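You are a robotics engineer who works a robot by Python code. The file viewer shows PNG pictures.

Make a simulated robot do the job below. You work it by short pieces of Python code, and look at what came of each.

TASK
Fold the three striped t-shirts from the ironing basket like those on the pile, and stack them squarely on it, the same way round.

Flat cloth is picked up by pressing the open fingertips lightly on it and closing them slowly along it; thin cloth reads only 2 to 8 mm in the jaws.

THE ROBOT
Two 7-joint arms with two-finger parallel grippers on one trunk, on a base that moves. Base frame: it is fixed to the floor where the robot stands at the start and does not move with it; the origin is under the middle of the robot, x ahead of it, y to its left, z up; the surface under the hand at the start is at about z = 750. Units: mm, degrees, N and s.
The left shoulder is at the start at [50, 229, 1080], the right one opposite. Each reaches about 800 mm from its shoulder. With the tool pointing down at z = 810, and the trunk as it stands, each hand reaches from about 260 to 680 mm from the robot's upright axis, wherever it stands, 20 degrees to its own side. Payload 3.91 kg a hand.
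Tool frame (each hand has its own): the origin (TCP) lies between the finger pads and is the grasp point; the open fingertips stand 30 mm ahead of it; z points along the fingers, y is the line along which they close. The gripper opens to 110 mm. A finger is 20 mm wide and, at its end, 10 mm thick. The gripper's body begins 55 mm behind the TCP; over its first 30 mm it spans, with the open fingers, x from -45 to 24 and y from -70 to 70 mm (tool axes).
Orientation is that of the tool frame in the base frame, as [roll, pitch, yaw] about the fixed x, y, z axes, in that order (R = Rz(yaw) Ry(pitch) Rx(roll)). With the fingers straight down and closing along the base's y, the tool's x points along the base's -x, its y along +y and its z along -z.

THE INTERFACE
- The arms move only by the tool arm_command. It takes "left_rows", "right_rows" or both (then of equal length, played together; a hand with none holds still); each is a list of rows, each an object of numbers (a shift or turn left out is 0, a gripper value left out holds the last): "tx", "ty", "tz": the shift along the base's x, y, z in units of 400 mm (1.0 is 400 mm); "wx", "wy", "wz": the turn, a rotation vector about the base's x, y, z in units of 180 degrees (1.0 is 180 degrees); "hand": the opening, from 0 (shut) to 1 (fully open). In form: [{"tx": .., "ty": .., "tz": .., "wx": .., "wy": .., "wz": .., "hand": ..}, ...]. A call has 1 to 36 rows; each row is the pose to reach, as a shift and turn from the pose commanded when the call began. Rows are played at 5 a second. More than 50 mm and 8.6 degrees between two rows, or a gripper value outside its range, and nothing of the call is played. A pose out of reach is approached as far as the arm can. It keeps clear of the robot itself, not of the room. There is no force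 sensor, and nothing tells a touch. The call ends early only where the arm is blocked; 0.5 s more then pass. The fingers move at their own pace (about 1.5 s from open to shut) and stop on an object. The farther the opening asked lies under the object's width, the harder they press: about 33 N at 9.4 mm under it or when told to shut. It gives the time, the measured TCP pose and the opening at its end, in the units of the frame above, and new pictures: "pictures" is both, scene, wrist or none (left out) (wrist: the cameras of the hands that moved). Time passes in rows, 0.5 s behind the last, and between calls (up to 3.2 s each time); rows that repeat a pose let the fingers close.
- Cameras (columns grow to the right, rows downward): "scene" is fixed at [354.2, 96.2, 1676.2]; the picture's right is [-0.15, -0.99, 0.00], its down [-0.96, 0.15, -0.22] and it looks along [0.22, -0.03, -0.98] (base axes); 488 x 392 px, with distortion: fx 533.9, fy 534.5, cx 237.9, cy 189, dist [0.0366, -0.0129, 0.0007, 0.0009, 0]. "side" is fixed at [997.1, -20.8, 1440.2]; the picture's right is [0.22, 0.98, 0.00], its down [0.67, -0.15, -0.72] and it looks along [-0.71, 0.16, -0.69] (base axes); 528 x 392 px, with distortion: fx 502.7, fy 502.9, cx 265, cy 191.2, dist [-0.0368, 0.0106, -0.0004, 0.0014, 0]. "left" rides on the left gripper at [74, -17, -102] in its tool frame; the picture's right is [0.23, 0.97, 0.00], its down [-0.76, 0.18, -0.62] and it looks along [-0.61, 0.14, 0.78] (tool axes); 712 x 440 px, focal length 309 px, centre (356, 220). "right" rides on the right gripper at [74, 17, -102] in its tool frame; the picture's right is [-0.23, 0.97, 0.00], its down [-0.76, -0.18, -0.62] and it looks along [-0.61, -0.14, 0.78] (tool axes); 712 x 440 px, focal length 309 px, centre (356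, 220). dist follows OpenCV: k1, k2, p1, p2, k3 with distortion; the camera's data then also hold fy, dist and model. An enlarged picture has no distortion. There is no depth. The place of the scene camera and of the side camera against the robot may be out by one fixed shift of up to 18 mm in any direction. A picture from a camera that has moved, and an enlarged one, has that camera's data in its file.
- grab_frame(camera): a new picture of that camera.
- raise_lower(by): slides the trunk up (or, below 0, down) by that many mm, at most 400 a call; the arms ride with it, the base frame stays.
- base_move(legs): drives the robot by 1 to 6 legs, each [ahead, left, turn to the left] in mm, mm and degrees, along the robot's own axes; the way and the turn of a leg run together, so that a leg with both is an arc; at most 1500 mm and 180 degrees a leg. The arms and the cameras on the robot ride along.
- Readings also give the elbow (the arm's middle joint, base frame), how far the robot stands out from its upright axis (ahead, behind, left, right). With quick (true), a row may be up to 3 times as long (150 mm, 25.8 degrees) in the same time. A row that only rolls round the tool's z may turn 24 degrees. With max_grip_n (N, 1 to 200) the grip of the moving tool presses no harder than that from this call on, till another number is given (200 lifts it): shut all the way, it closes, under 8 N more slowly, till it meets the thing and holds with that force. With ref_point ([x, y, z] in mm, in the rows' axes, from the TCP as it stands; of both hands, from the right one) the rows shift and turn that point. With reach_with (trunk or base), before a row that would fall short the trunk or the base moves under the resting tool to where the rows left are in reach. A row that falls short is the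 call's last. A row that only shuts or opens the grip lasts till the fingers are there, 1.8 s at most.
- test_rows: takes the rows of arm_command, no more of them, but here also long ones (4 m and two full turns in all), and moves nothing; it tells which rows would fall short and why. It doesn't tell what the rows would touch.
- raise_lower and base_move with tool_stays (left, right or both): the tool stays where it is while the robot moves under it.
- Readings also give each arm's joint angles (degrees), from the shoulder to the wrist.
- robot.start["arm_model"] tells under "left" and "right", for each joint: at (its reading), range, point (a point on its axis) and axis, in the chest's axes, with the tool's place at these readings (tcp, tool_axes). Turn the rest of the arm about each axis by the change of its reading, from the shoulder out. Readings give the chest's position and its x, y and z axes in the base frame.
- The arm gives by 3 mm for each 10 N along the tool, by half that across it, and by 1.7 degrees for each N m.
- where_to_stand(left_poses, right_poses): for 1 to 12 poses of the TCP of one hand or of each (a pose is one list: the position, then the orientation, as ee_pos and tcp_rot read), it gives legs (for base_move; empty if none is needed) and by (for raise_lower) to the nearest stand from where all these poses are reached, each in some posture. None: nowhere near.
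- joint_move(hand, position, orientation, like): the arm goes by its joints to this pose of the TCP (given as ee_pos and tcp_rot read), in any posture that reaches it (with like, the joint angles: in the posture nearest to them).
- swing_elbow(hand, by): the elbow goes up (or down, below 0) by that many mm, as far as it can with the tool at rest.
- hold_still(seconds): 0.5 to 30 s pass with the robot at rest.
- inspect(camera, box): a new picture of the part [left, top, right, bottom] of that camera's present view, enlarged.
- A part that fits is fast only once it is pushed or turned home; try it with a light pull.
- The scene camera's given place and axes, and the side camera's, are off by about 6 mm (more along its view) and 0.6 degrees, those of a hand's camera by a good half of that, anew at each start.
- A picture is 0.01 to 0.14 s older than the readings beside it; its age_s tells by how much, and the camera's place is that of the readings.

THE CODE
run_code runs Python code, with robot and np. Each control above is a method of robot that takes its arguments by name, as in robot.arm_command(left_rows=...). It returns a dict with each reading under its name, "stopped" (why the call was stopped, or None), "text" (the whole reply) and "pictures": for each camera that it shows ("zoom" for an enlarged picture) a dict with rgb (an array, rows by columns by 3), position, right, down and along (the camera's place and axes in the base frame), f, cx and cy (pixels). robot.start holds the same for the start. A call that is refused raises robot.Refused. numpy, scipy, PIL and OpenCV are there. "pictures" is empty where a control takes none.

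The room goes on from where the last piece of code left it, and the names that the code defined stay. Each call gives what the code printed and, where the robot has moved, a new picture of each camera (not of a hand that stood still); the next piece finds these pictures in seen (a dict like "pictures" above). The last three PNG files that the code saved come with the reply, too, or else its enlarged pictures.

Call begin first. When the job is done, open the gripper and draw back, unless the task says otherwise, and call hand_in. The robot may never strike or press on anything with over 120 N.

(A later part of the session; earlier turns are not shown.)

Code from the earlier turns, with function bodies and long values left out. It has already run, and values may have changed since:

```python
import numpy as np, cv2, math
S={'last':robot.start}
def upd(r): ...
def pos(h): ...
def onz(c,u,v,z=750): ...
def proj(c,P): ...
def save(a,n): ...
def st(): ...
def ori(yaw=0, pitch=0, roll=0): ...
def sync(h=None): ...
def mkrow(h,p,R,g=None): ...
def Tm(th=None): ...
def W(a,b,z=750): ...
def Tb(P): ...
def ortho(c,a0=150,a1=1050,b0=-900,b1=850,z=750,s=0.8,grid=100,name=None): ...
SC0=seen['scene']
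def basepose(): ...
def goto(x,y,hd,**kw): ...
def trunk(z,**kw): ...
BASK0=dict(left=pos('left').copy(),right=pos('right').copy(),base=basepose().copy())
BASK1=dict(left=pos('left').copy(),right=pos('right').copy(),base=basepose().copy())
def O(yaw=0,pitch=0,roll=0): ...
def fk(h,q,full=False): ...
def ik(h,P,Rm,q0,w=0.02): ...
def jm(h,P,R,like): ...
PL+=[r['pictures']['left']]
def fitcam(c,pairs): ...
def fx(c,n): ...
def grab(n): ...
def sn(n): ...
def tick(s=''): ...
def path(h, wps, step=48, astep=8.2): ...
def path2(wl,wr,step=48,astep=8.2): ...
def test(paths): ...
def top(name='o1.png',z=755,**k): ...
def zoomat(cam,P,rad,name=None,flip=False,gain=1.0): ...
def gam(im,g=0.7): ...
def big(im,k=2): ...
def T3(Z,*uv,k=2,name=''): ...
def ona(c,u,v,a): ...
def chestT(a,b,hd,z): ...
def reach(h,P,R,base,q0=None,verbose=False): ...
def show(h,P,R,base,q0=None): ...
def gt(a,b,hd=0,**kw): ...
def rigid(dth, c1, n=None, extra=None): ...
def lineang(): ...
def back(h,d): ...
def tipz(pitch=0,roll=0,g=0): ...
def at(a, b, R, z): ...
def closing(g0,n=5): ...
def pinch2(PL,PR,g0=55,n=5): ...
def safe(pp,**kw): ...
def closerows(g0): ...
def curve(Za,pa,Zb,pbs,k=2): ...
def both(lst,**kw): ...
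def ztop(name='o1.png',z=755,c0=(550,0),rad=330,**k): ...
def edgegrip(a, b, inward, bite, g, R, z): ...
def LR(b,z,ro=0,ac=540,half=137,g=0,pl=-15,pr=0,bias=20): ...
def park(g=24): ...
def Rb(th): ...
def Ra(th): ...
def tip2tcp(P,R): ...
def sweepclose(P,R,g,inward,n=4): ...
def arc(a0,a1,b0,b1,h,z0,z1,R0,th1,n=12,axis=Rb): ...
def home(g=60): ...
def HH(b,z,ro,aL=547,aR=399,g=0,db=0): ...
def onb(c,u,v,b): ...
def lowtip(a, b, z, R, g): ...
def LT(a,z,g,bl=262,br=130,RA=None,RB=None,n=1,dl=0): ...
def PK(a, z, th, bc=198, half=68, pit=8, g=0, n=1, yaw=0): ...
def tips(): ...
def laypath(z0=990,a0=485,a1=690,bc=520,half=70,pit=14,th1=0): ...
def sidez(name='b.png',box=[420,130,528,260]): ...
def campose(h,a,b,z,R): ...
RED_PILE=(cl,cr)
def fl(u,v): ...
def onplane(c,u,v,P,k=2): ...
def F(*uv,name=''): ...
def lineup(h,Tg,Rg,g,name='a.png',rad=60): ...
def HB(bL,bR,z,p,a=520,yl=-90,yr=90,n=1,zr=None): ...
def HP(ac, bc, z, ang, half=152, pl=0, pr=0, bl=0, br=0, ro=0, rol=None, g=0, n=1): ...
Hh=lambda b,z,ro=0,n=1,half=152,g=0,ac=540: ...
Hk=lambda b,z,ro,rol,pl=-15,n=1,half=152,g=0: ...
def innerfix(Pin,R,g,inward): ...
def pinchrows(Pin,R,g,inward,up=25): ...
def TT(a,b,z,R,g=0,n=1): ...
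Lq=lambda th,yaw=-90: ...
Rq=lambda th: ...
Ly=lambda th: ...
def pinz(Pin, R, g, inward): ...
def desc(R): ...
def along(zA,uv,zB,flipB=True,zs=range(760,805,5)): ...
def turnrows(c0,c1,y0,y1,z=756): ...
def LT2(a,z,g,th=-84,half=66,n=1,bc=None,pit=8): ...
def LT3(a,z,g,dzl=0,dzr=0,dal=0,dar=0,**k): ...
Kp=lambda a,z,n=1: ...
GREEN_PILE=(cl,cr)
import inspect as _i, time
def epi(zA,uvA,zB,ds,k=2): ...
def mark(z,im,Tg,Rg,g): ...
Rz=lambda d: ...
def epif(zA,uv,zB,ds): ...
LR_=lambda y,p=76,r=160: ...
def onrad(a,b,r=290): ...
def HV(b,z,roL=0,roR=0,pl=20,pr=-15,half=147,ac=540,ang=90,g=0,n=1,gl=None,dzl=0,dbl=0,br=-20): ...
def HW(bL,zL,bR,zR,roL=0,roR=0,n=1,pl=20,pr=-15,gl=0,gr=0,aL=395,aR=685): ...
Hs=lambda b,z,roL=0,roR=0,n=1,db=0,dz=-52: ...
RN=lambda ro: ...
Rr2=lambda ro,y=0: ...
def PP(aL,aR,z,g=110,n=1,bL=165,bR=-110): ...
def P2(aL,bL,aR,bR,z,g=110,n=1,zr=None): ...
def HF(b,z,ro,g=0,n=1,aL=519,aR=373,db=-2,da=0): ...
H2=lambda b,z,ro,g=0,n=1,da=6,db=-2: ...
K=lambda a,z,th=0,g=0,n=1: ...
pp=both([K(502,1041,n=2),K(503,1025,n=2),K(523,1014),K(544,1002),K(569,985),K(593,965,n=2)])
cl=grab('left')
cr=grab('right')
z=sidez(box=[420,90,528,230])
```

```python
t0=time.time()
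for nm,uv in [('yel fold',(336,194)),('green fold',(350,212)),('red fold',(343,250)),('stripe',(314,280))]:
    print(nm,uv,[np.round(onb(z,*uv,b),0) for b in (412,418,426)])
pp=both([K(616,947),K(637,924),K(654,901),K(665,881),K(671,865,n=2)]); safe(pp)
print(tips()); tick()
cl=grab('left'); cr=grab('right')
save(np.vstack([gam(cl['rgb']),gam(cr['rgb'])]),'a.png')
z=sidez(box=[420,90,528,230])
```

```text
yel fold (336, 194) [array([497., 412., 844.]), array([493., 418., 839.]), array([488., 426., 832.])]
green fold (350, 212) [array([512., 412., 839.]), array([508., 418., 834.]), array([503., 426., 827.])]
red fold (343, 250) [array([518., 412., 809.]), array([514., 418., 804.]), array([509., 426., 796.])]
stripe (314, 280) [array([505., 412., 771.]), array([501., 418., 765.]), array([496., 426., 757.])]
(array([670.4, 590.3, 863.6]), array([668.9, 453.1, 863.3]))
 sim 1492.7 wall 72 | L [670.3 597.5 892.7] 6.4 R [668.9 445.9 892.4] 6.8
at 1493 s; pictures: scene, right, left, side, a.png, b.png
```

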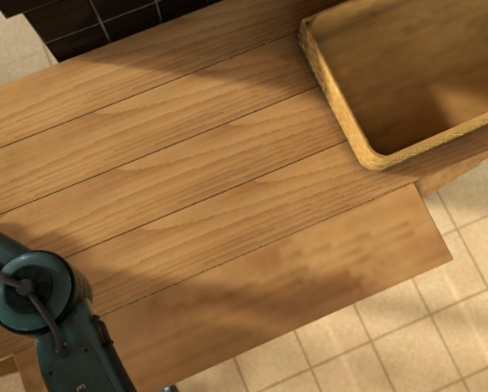

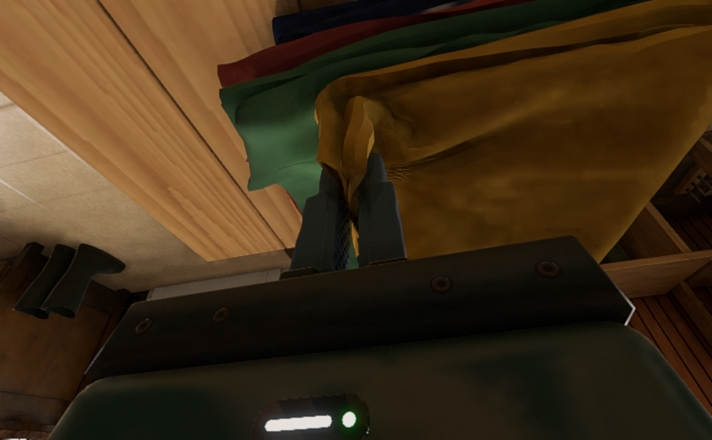

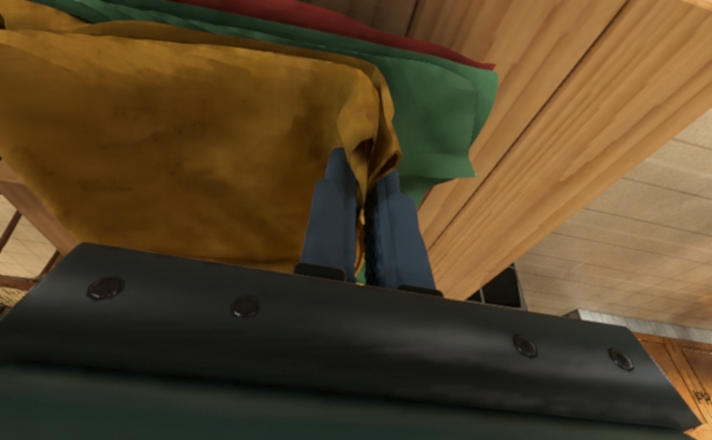

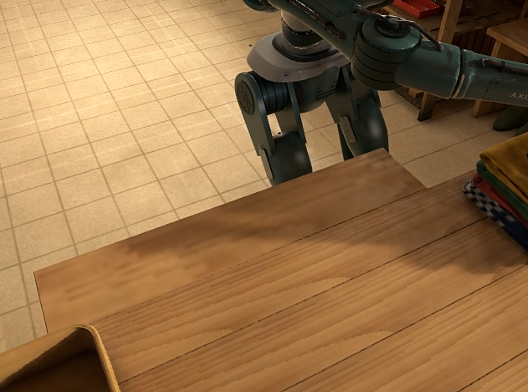

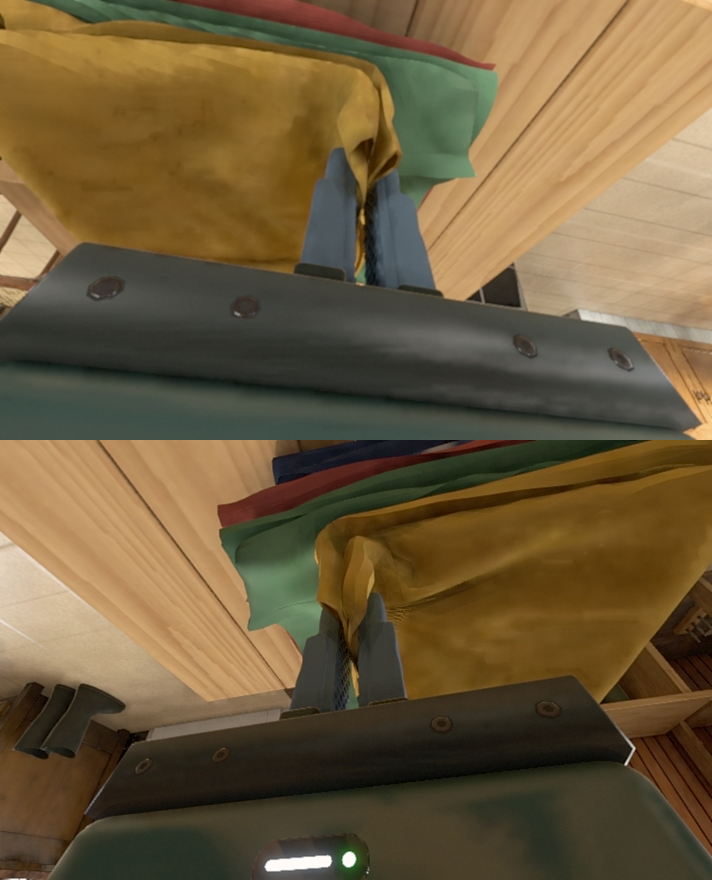

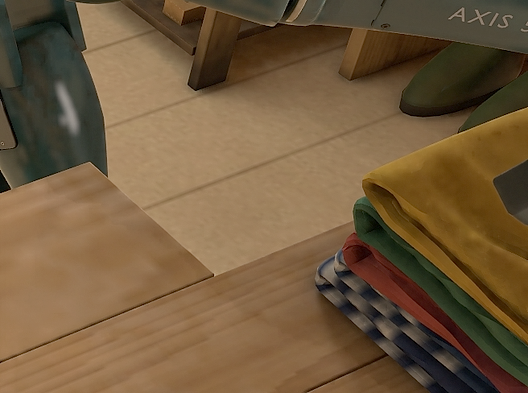

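```python
t0=time.time()
print([np.round(onb(z,362,182,b),0) for b in (412,418,426)])
pp=both([K(675,866,-2,18),K(682,869,-5,32),K(689,872,-8,46),K(696,875,-11,60),K(703,878,-14,74),K(712,882,-17,84,n=2),K(720,906,-20,84),K(686,974,-15,84)])
safe(pp); tick()
Rv=Rb(-4)*O(-90,-16); Pv=campose('left',600,555,1180,Rv)
Rr_=O(90,40); Pr_=campose('right',600,150,905,Rr_)
pp=both([((W(610,590,1040),O(-90,0),110),(W(580,290,1030),O(80,15),110)),((Pv,Rv,110),(Pr_+[0,0,60],Rr_,110)),((Pv,Rv,110),(Pr_,Rr_,110))])
safe(pp)
cl=grab('left'); cr=grab('right')
save(gam(ortho(cl,420,820,360,700,z=858,s=1.8,grid=50)),'a.png')
z=zoomat('right',W(612,480,820),115); save(big(gam(z['rgb'][::-1,::-1]),2),'b.png')
tick()
```

```text
[array([513., 412., 865.]), array([509., 418., 860.]), array([503., 426., 853.])]
 sim 1495.8 wall 61 | L [ 679.9  597.4 1003.6] 83.8 R [ 678.   445.  1001.4] 83.9
 sim 1498.3 wall 71 | L [ 624.7  512.1 1060.5] 109.8 R [618.1 274.5 873.3] 110.1
at 1498 s; pictures: scene, right, left, side, a.png, b.png
```

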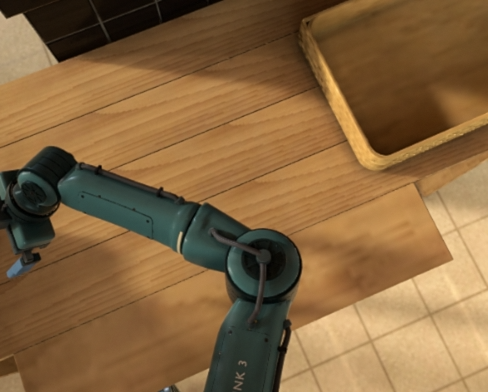

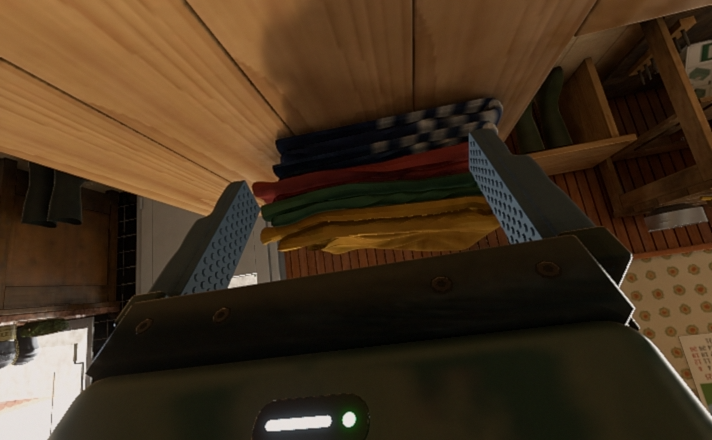

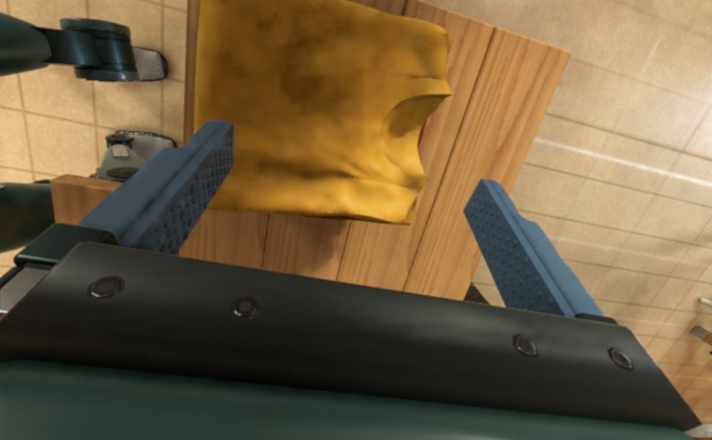

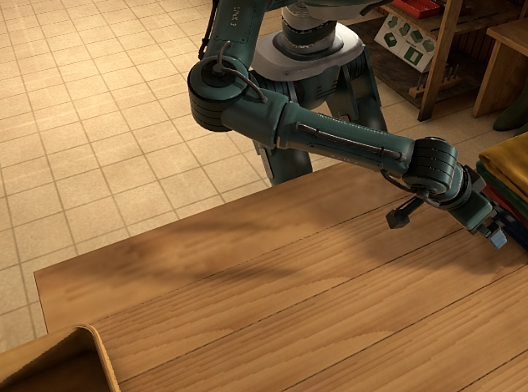

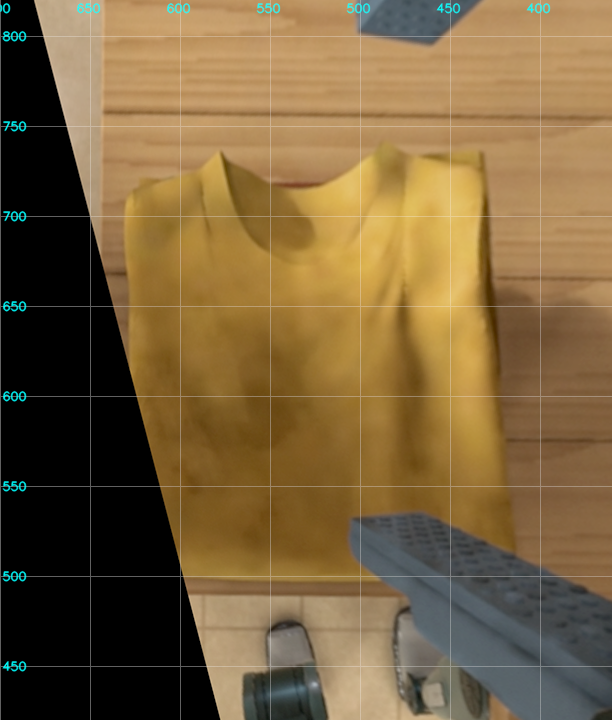

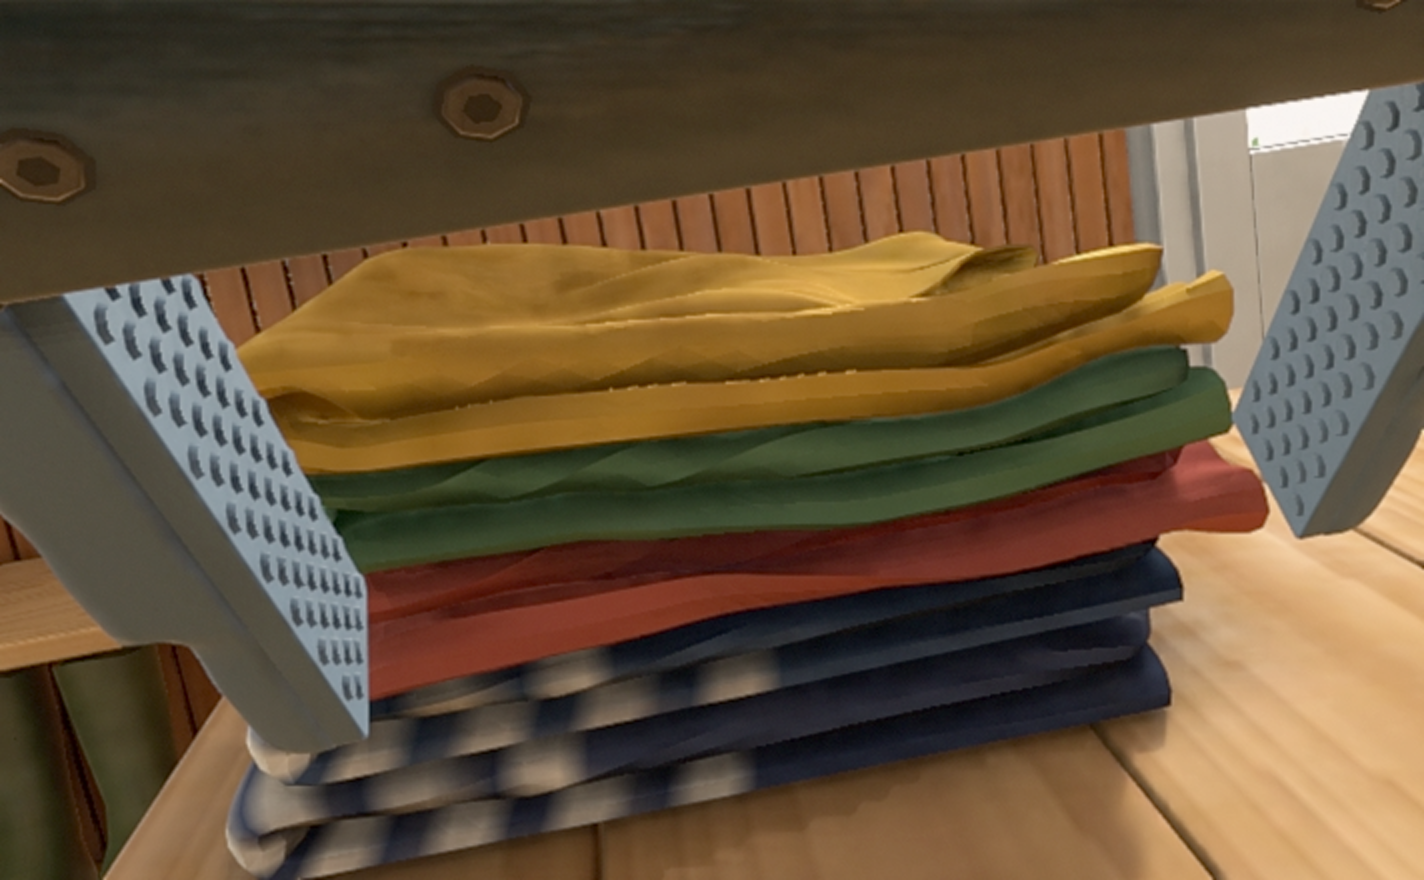

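```python
t0=time.time()
Kp=lambda a,z,n=1: PK(a,z,-12,528,80,12,24,n)
pp=both([((W(610,600,1020),O(-90,0),60),(W(600,290,1000),O(88,25),60)),Kp(700,925),Kp(710,868),Kp(710,834,3),Kp(710,834,2),Kp(708,882,2),Kp(690,950)])
safe(pp); tick()
Rv=Rb(-4)*O(-90,-16); Pv=campose('left',600,585,1220,Rv)
pp=both([((W(610,590,1050),O(-90,0),110),(W(580,290,1040),O(80,15),110)),((Pv,Rv,110),(Pr_+[0,0,60],Rr_,110)),((Pv,Rv,110),(Pr_,Rr_,110))])
safe(pp)
cl=grab('left'); cr=grab('right')
save(gam(ortho(cl,420,820,360,700,z=852,s=1.8,grid=50)),'a.png')
z=zoomat('right',W(612,480,820),115); save(big(gam(z['rgb'][::-1,::-1]),2),'b.png')
tick()
```

```text
sim 1502.3 wall 50 | L [681.5 613.5 977.2] 24.3 R [681.1 440.4 977. ] 23.8
 sim 1505.0 wall 63 | L [ 623.2  541.7 1103.7] 109.4 R [615.2 273.7 870.9] 109.7
at 1505 s; pictures: scene, left, side, a.png, b.png
```

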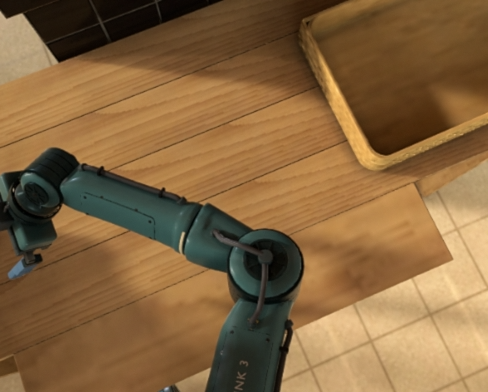

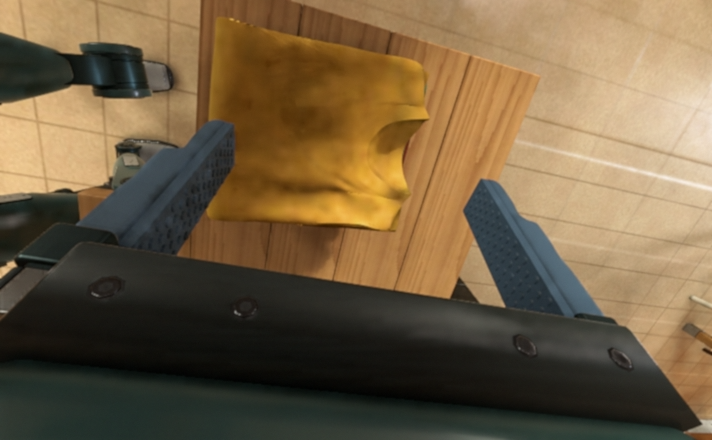

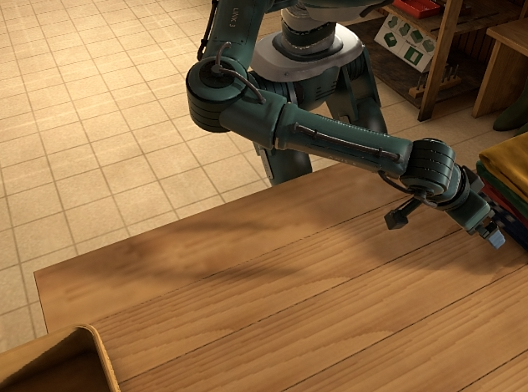

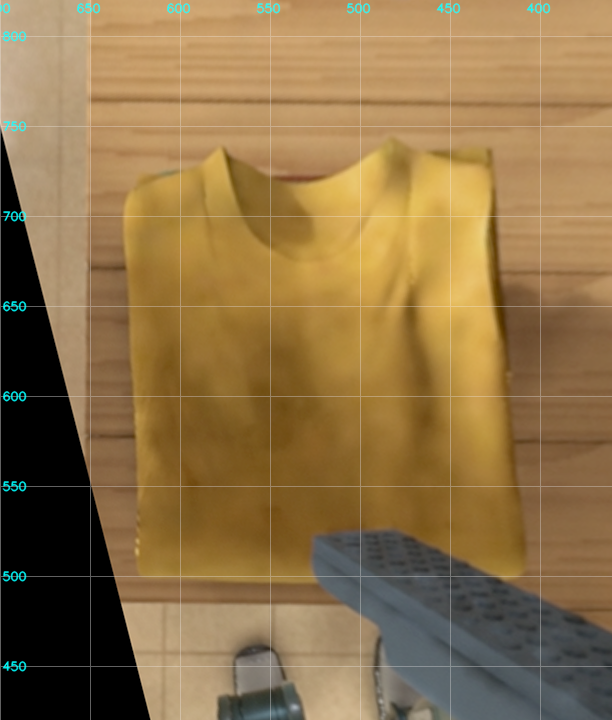

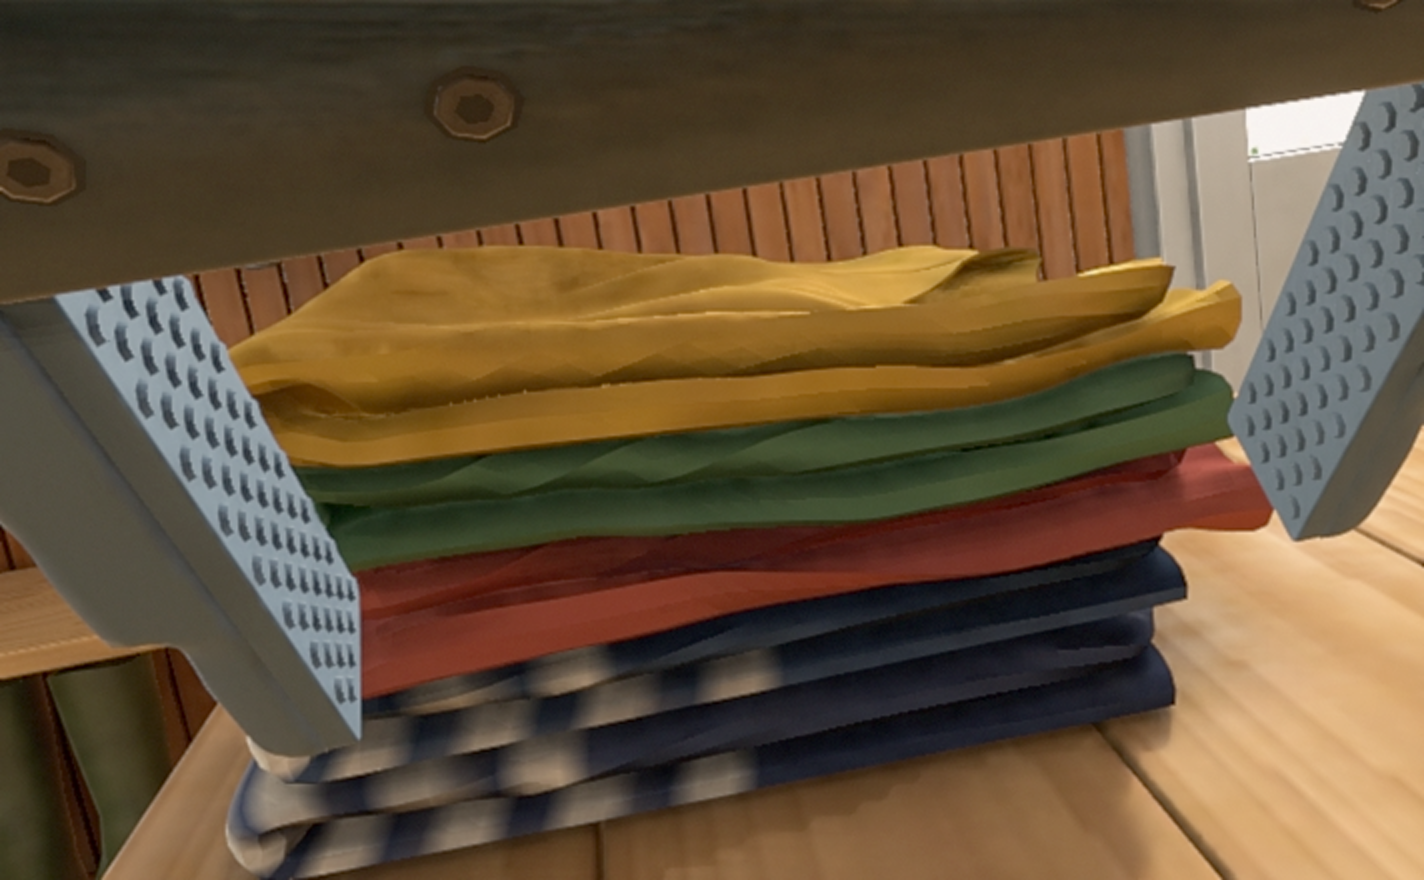

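```python
YELLOW_PILE=(cl,cr)
print(type(PL),type(RED_PILE))
def first(x): 
    return x if isinstance(x,dict) and 'rgb' in x else (x[0] if not isinstance(x,dict) else list(x.values())[0])
ims=[gam(ortho(first(c),440,800,380,670,z=zz,s=1.3,grid=50)) for c,zz in ((PL,788),(RED_PILE,812),(GREEN_PILE,834),(YELLOW_PILE,856))]
save(np.hstack(ims),'a.png')
```

```text
<class 'list'> <class 'tuple'>
at 1505 s; pictures: a.png
```

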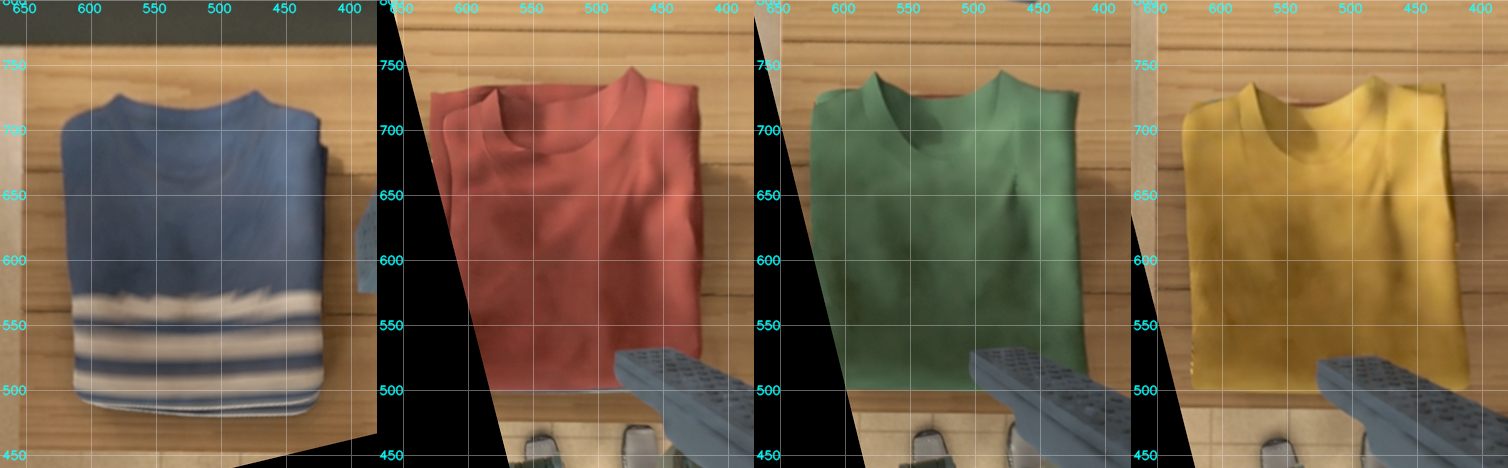

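```python
t0=time.time()
pp=both([((W(540,600,1100),O(-70,-5),80),(W(580,220,990),O(70,15),80)),((W(430,680,1070),O(-40,0),60),(W(430,100,1050),O(20,0),60))])
safe(pp)
trunk(1185)
gt(50,240,0)
gt(35,-400,0)
gt(45,-530,0); tick()
print(Tb(BASK1['left']),Tb(BASK1['right']))
RL1=ori(14.8,10); RR1=ori(14.8,15)
pp=both([((BASK1['left']+[0,0,180],RL1,40),(BASK1['right']+[0,0,180],RR1,40)),((BASK1['left']+[0,0,90],RL1,40),(BASK1['right']+[0,0,90],RR1,40))])
test(pp); st()
```

```text
base [-14.2 239.8  15.2] table [ 48.3 235.3]
base [ 141.9 -385.9   15.2] table [  37.2 -409.5]
base [ 182.4 -493.2   14.7] table [  48.5 -523.6]
 sim 1518.5 wall 18 | L [ 430.7 -255.1 1101.3] 59.8 R [ 359.3 -829.4 1082.2] 59.7
[ 549.7 -309.5  821.9] [ 715.6 -762.8  821.3]
every row is in reach
clock 1518.5
left_ee_pos [482.0, -134.9, 1101.3]
left_tcp_rot [179.8, -0.3, 147.6]
left_opening 59.8
left_joint angles [113.9, 63.5, -96.9, 116.4, 105.8, -98.7, 5.9]
left_elbow [240.5, 31.9, 1243.3]
right_ee_pos [561.7, -708.1, 1082.2]
right_tcp_rot [180.0, -0.2, -152.2]
right_opening 59.7
right_joint angles [100.9, 78.2, -81.6, 131.3, 104.7, -102.9, 42.1]
right_elbow [445.8, -977.0, 1199.6]
robot x, y, heading [182.4, -493.2, 14.7]
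chest position [181.8, -498.9, 1183.3]
trunk travel left (down, up) [-403.0, 100.0]
at 1519 s; pictures: scene, right, left, side
```

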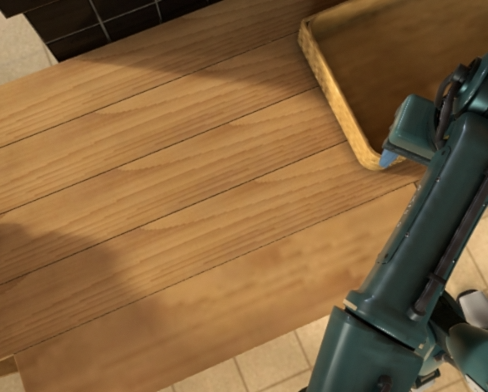

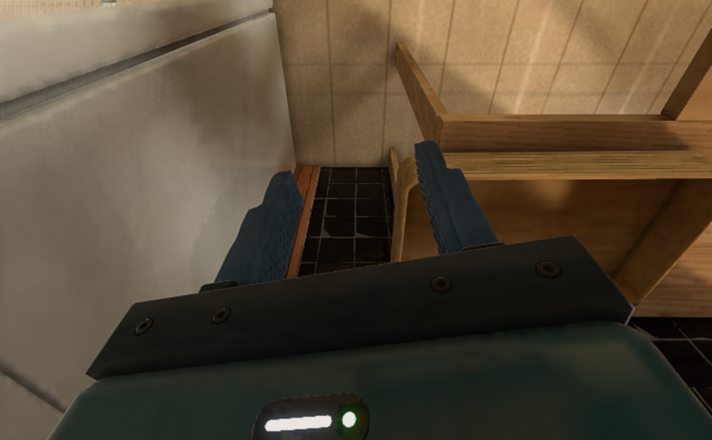

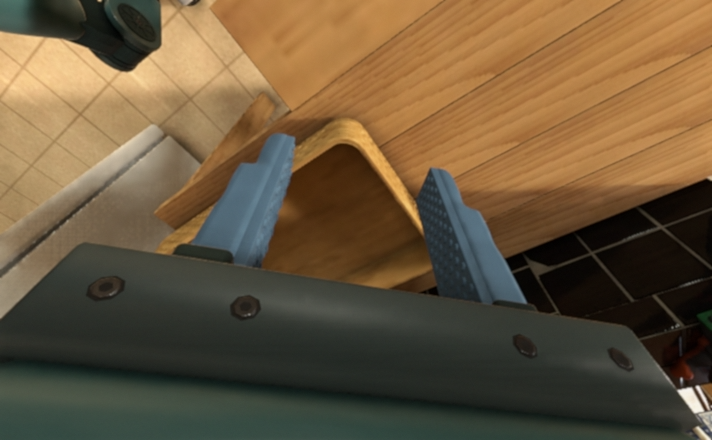

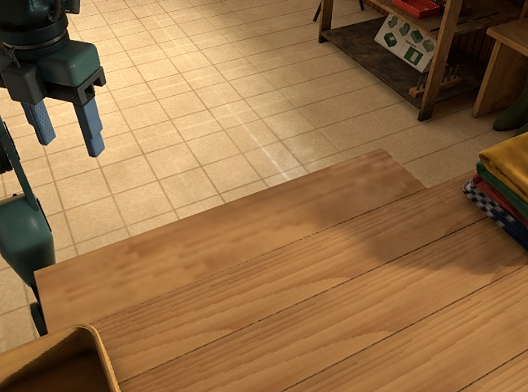

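```python
c=seen['right']
for uv in [(272,5),(284,90),(297,165)]: print(uv,np.round(Tb(onz(c,*uv,0))))
print('elbow',Tb(S['last']['right_elbow']))
```

```text
(272, 5) [  353. -1095.     0.]
(284, 90) [  609. -1096.     0.]
(297, 165) [  917. -1087.     0.]
elbow [  177.7 -1059.1  1199.6]
at 1519 s; pictures: none, as the robot has not moved
```

```python
t0=time.time()
gt(40,-450,0)
pp=both([((W(540,-300,1060),RL1,40),(W(560,-745,1060),RR1,40))]); safe(pp); print('elbow',Tb(S['last']['right_elbow']))
pp=both([((BASK1['left']+[0,0,170],RL1,40),(BASK1['right']+[0,0,170],RR1,40)),((BASK1['left']+[0,0,70],RL1,40),(BASK1['right']+[0,0,70],RR1,40))])
safe(pp); print('elbow',Tb(S['last']['right_elbow'])); tick()
cl=grab('left'); cr=grab('right')
import cv2
ims=[]
for c,h in ((cl,'left'),(cr,'right')):
    im=gam(c['rgb']).copy()
    for dz,col in ((9,(255,0,0)),):
        u,v=proj(c,BASK1[h]+[0,0,dz])[0]; cv2.circle(im,(int(u),int(v)),4,col,1)
    ims.append(im)
save(np.vstack(ims),'a.png')
```

```text
base [ 156.7 -431.9   15.3] table [  39.6 -457.7]
elbow [ 282.5 -927.6 1198.6]
elbow [ 369.8 -801.8 1125. ]
 sim 1523.7 wall 8 | L [ 549.7 -308.3  893.5] 39.6 R [ 713.9 -763.9  889.9] 39.8
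at 1524 s; pictures: scene, right, left, side, a.png
```

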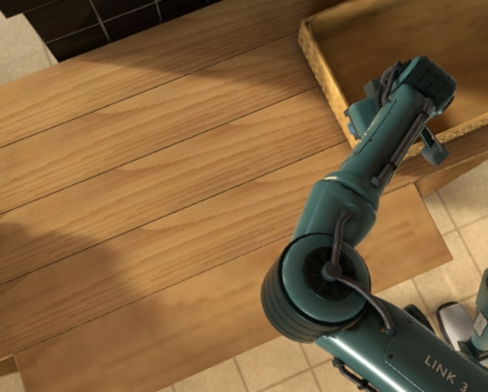

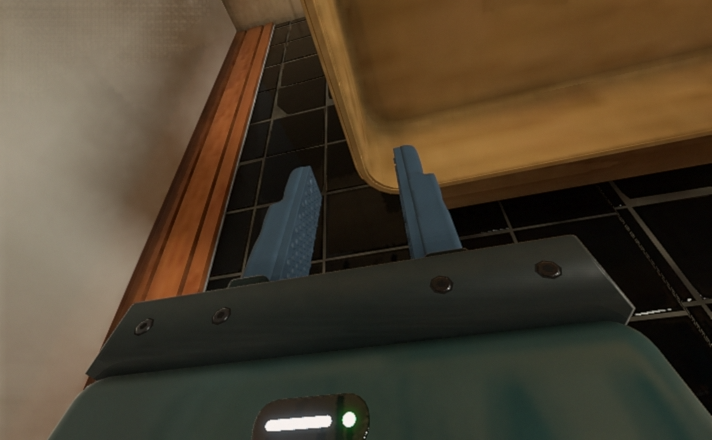

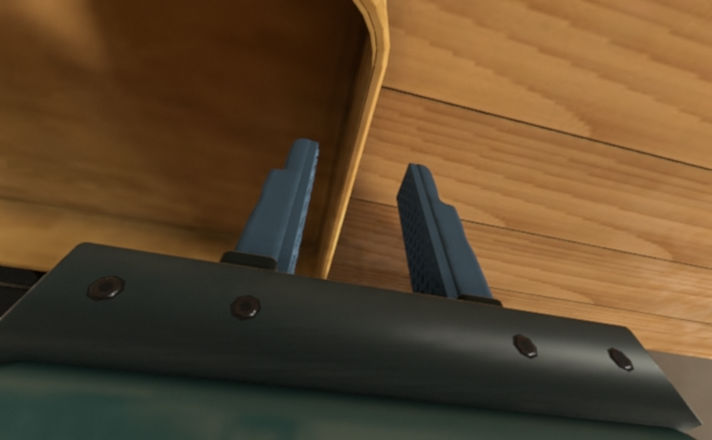

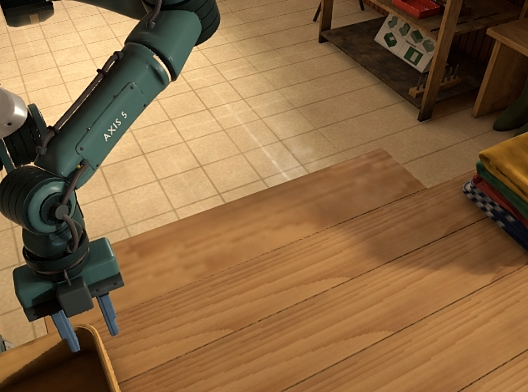

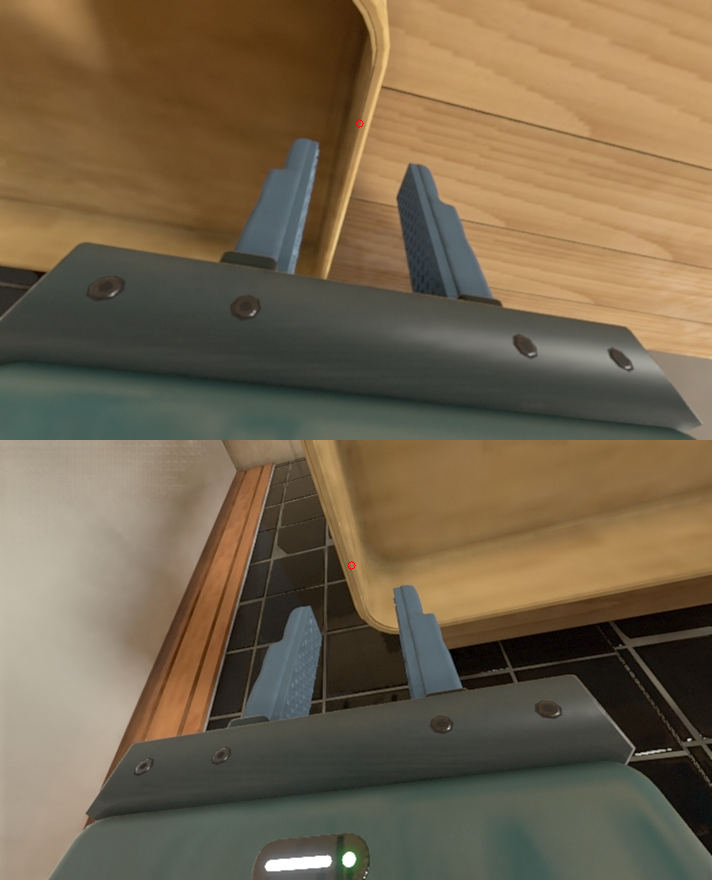

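```python
t0=time.time()
dl=W(0,2,0); dr=W(0,-2,0)
pp=both([((BASK1['left']+dl,RL1,40,5),(BASK1['right']+dr,RR1,40,5))]); safe(pp)
g1=(grab('left'),grab('right'))
pp=both([((None,None,20),(None,None,20)),((None,None,0,3),(None,None,0,3))]); safe(pp); tick()
BASK2=dict(left=pos('left').copy(),right=pos('right').copy(),base=basepose().copy())
assert S['last']['left_opening']>3 and S['last']['right_opening']>3
r=upd(robot.raise_lower(by=40)); sync(); tick(); print(S['last']['chest position'])
save(np.vstack([gam(g1[0]['rgb']),gam(g1[1]['rgb'])]),'a.png')
```

```text
sim 1526.8 wall 7 | L [ 550.4 -309.   825.3] 6.2 R [ 717.4 -761.8  821.1] 5.6
 sim 1527.9 wall 10 | L [ 550.  -308.   860.9] 6.2 R [ 716.4 -763.   857.5] 5.6
[155.9, -430.6, 1223.2]
at 1528 s; pictures: scene, right, left, side, a.png
```

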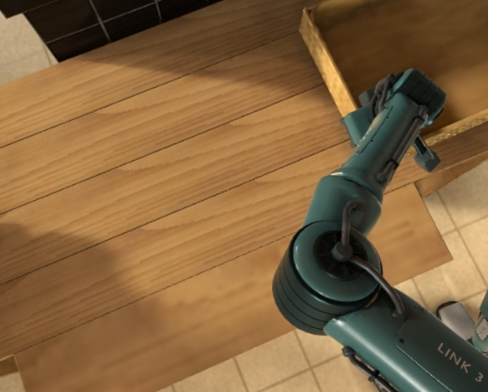

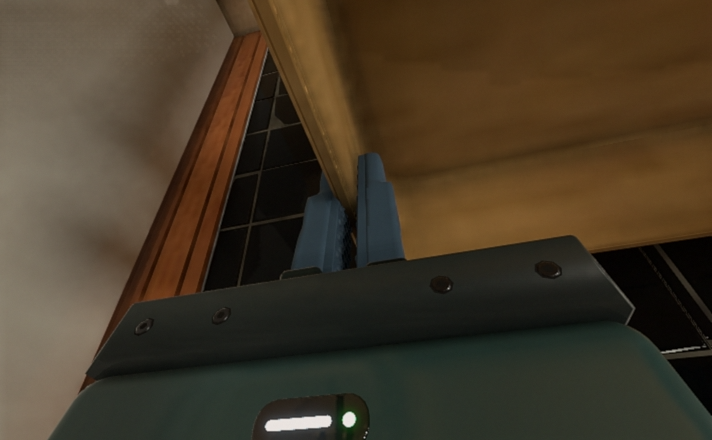

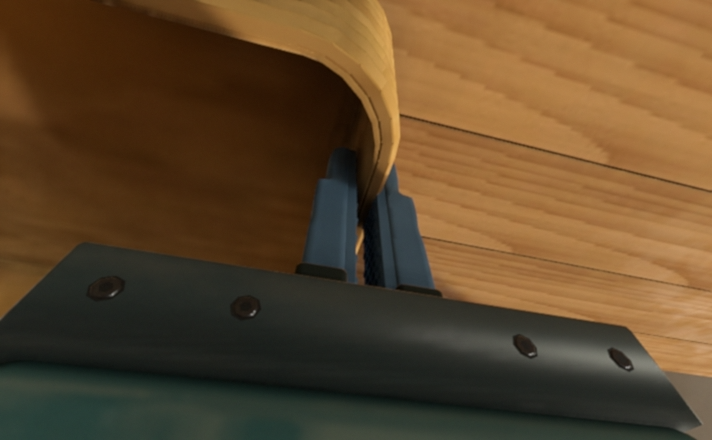

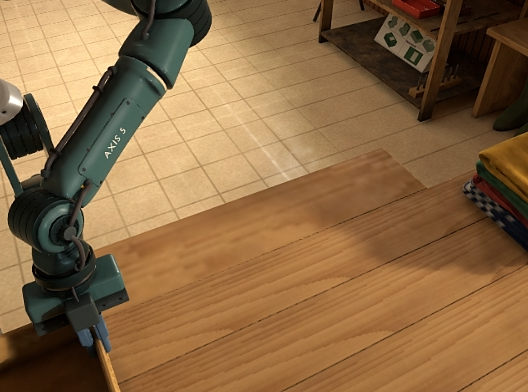

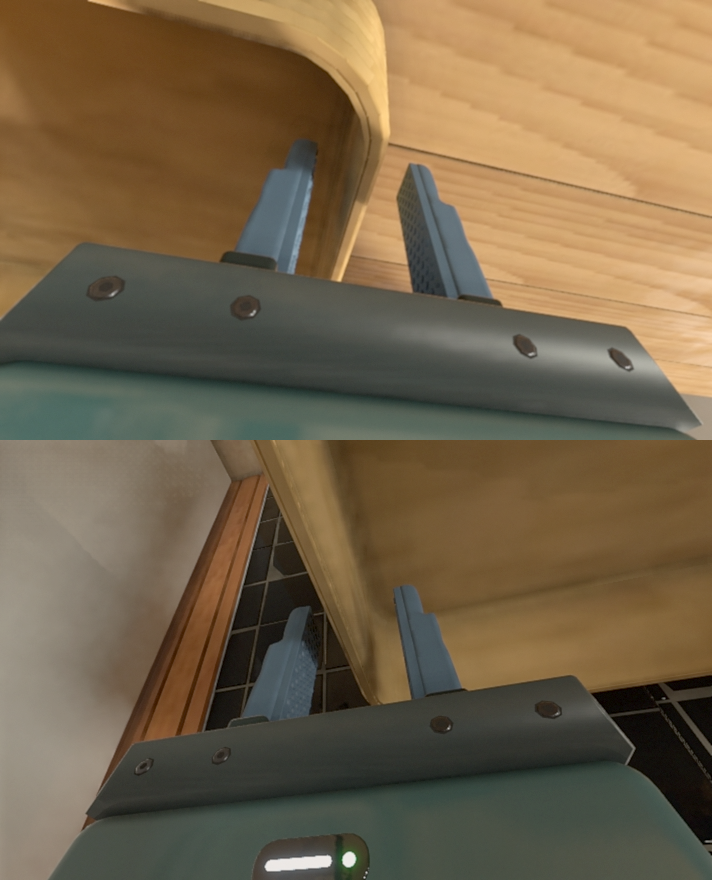

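```python
t0=time.time()
def basktarget():
    L,R_=pos('left')[:2],pos('right')[:2]; L0,R0=BASK0['left'][:2],BASK0['right'][:2]
    ang=lambda v: np.arctan2(v[1],v[0])
    d=ang(R0-L0)-ang(R_-L); M=np.array([[np.cos(d),-np.sin(d)],[np.sin(d),np.cos(d)]])
    bp=basepose(); p=M@(bp[:2]-(L+R_)/2)+(L0+R0)/2
    return p,bp[2]+np.degrees(d)
p,hd=basktarget(); print(p,hd,Tb([*p,0]))
for b in (-300,-140):
    gt(35,b,0); tick()
    assert S['last']['left_opening']>3 and S['last']['right_opening']>3 and not S['last']['stopped']
```

```text
[  9.8 171.6] 0.4119564727449987 [ 53.9 163.2   0. ]
base [ 107.5 -283.3   15. ] table [  30.5 -301.5]
 sim 1530.1 wall 6 | L [ 545.3 -154.   862.9] 6.2 R [ 710.2 -607.3  859.5] 5.6
base [  71.8 -126.6   15.4] table [  36.6 -140.9]
 sim 1532.3 wall 12 | L [549.3   7.3 861.3] 6.2 R [ 715.7 -446.   858.6] 5.6
at 1532 s; pictures: scene, right, left, side
```

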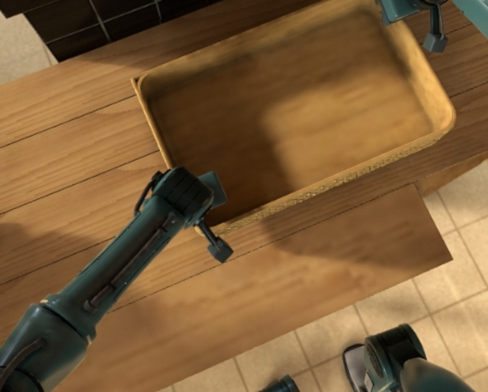

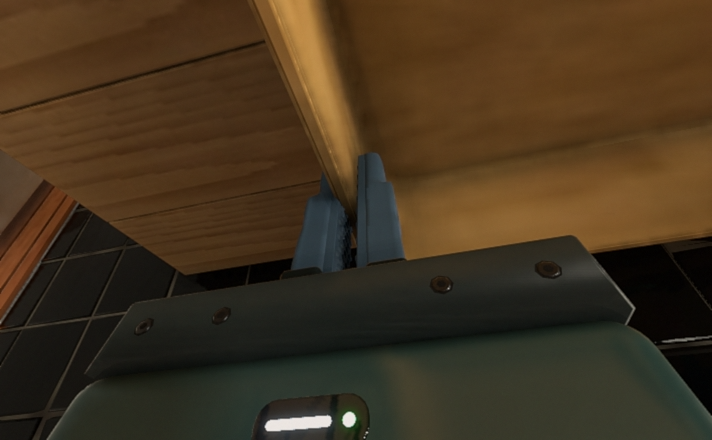

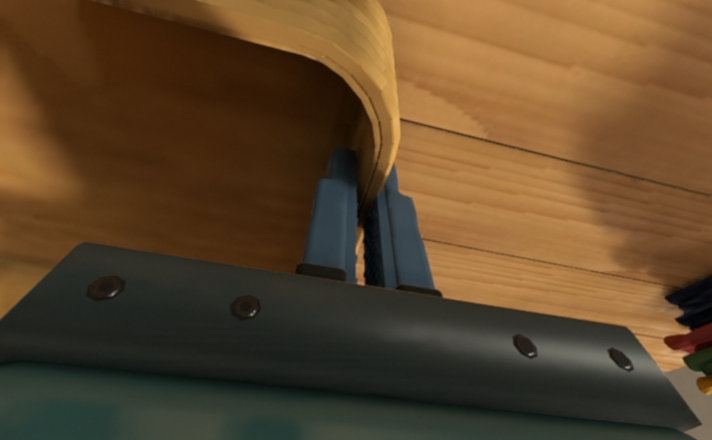

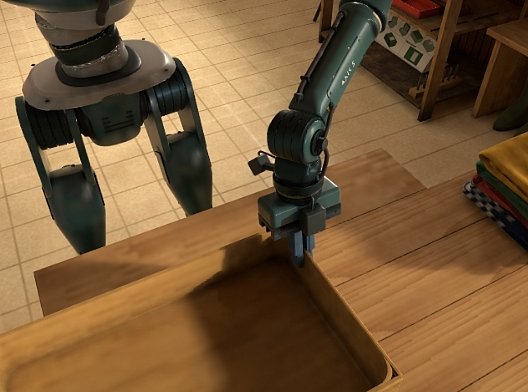

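```python
t0=time.time()
gt(38,10,-7); tick()
assert S['last']['left_opening']>3 and S['last']['right_opening']>3 and not S['last']['stopped']
p,hd=basktarget(); goto(p[0],p[1],hd); tick()
print(pos('left'),pos('right'),BASK0)
```

```text
base [32.4 20.5  7.9] table [36.6 11.4]
 sim 1534.2 wall 4 | L [564.2  95.2 861.4] 6.2 R [ 672.1 -376.6  860.9] 5.6
base [ 11.1 174.1  -0.2] table [ 55.8 165.3]
 sim 1536.2 wall 10 | L [587.1 174.5 861.7] 6.2 R [ 628.3 -306.4  859. ] 5.6
[521.9 320.5 861.7] [ 686.2 -133.3  859. ] {'left': array([520.7, 320.2, 821.1]), 'right': array([ 686.6, -130.8,  820.9]), 'base': array([30.7, 98.7,  0.4])}
at 1536 s; pictures: scene, right, left, side
```

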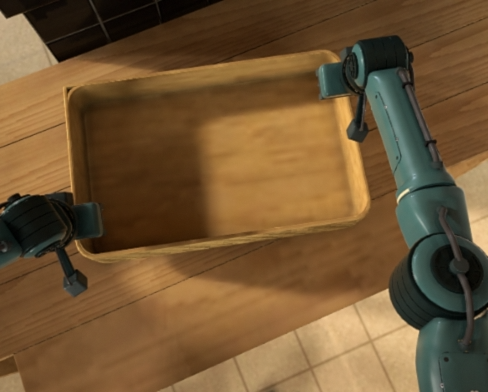

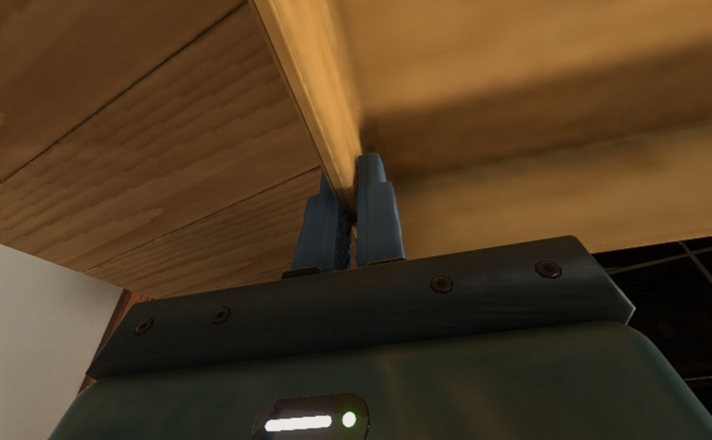

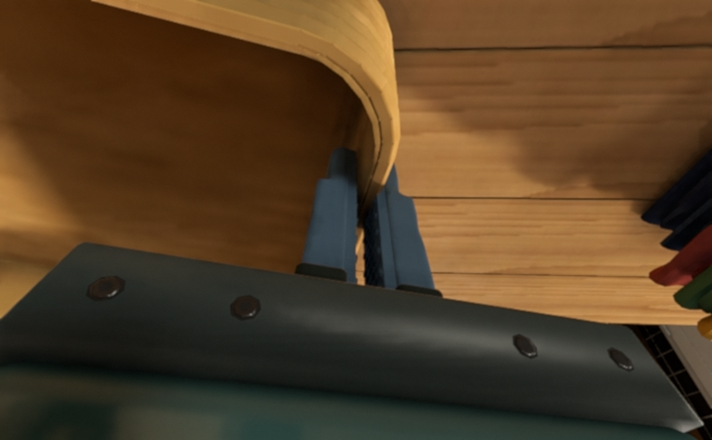

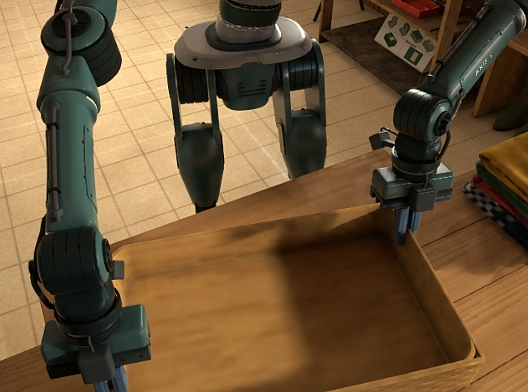

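```python
t0=time.time()
dz=822-(pos('left')[2]+pos('right')[2])/2
r=upd(robot.raise_lower(by=float(dz))); sync(); tick()
pp=both([((None,None,18),(None,None,18)),((None,None,34,2),(None,None,34,2))]); safe(pp)
pl,pr=pos('left').copy(),pos('right').copy()
pp=both([((pl+[0,0,70],None,34,3),(pr+[0,0,70],None,34,3)),((pl+[0,0,170],None,34),(pr+[0,0,170],None,34)),((np.array([340,430,1040.]),ori(0,0),60),(np.array([340,-120,1040.]),ori(0,0),60))]); safe(pp); tick()
c=grab('scene')
A=np.array(SC0['rgb']); B=np.array(c['rgb'])
save(big(np.hstack([A,B]),2),'a.png')
save(big(((A.astype(float)+B)/2).astype(np.uint8),2),'b.png')
```

```text
sim 1537.3 wall 3 | L [586.8 174.5 824.4] 6.2 R [ 627.8 -305.9  822.4] 5.6
 sim 1541.7 wall 9 | L [ 438.9  328.5 1040.3] 59.9 R [ 299.7 -202.1 1034.5] 60.1
at 1542 s; pictures: scene, right, left, side, a.png, b.png
```

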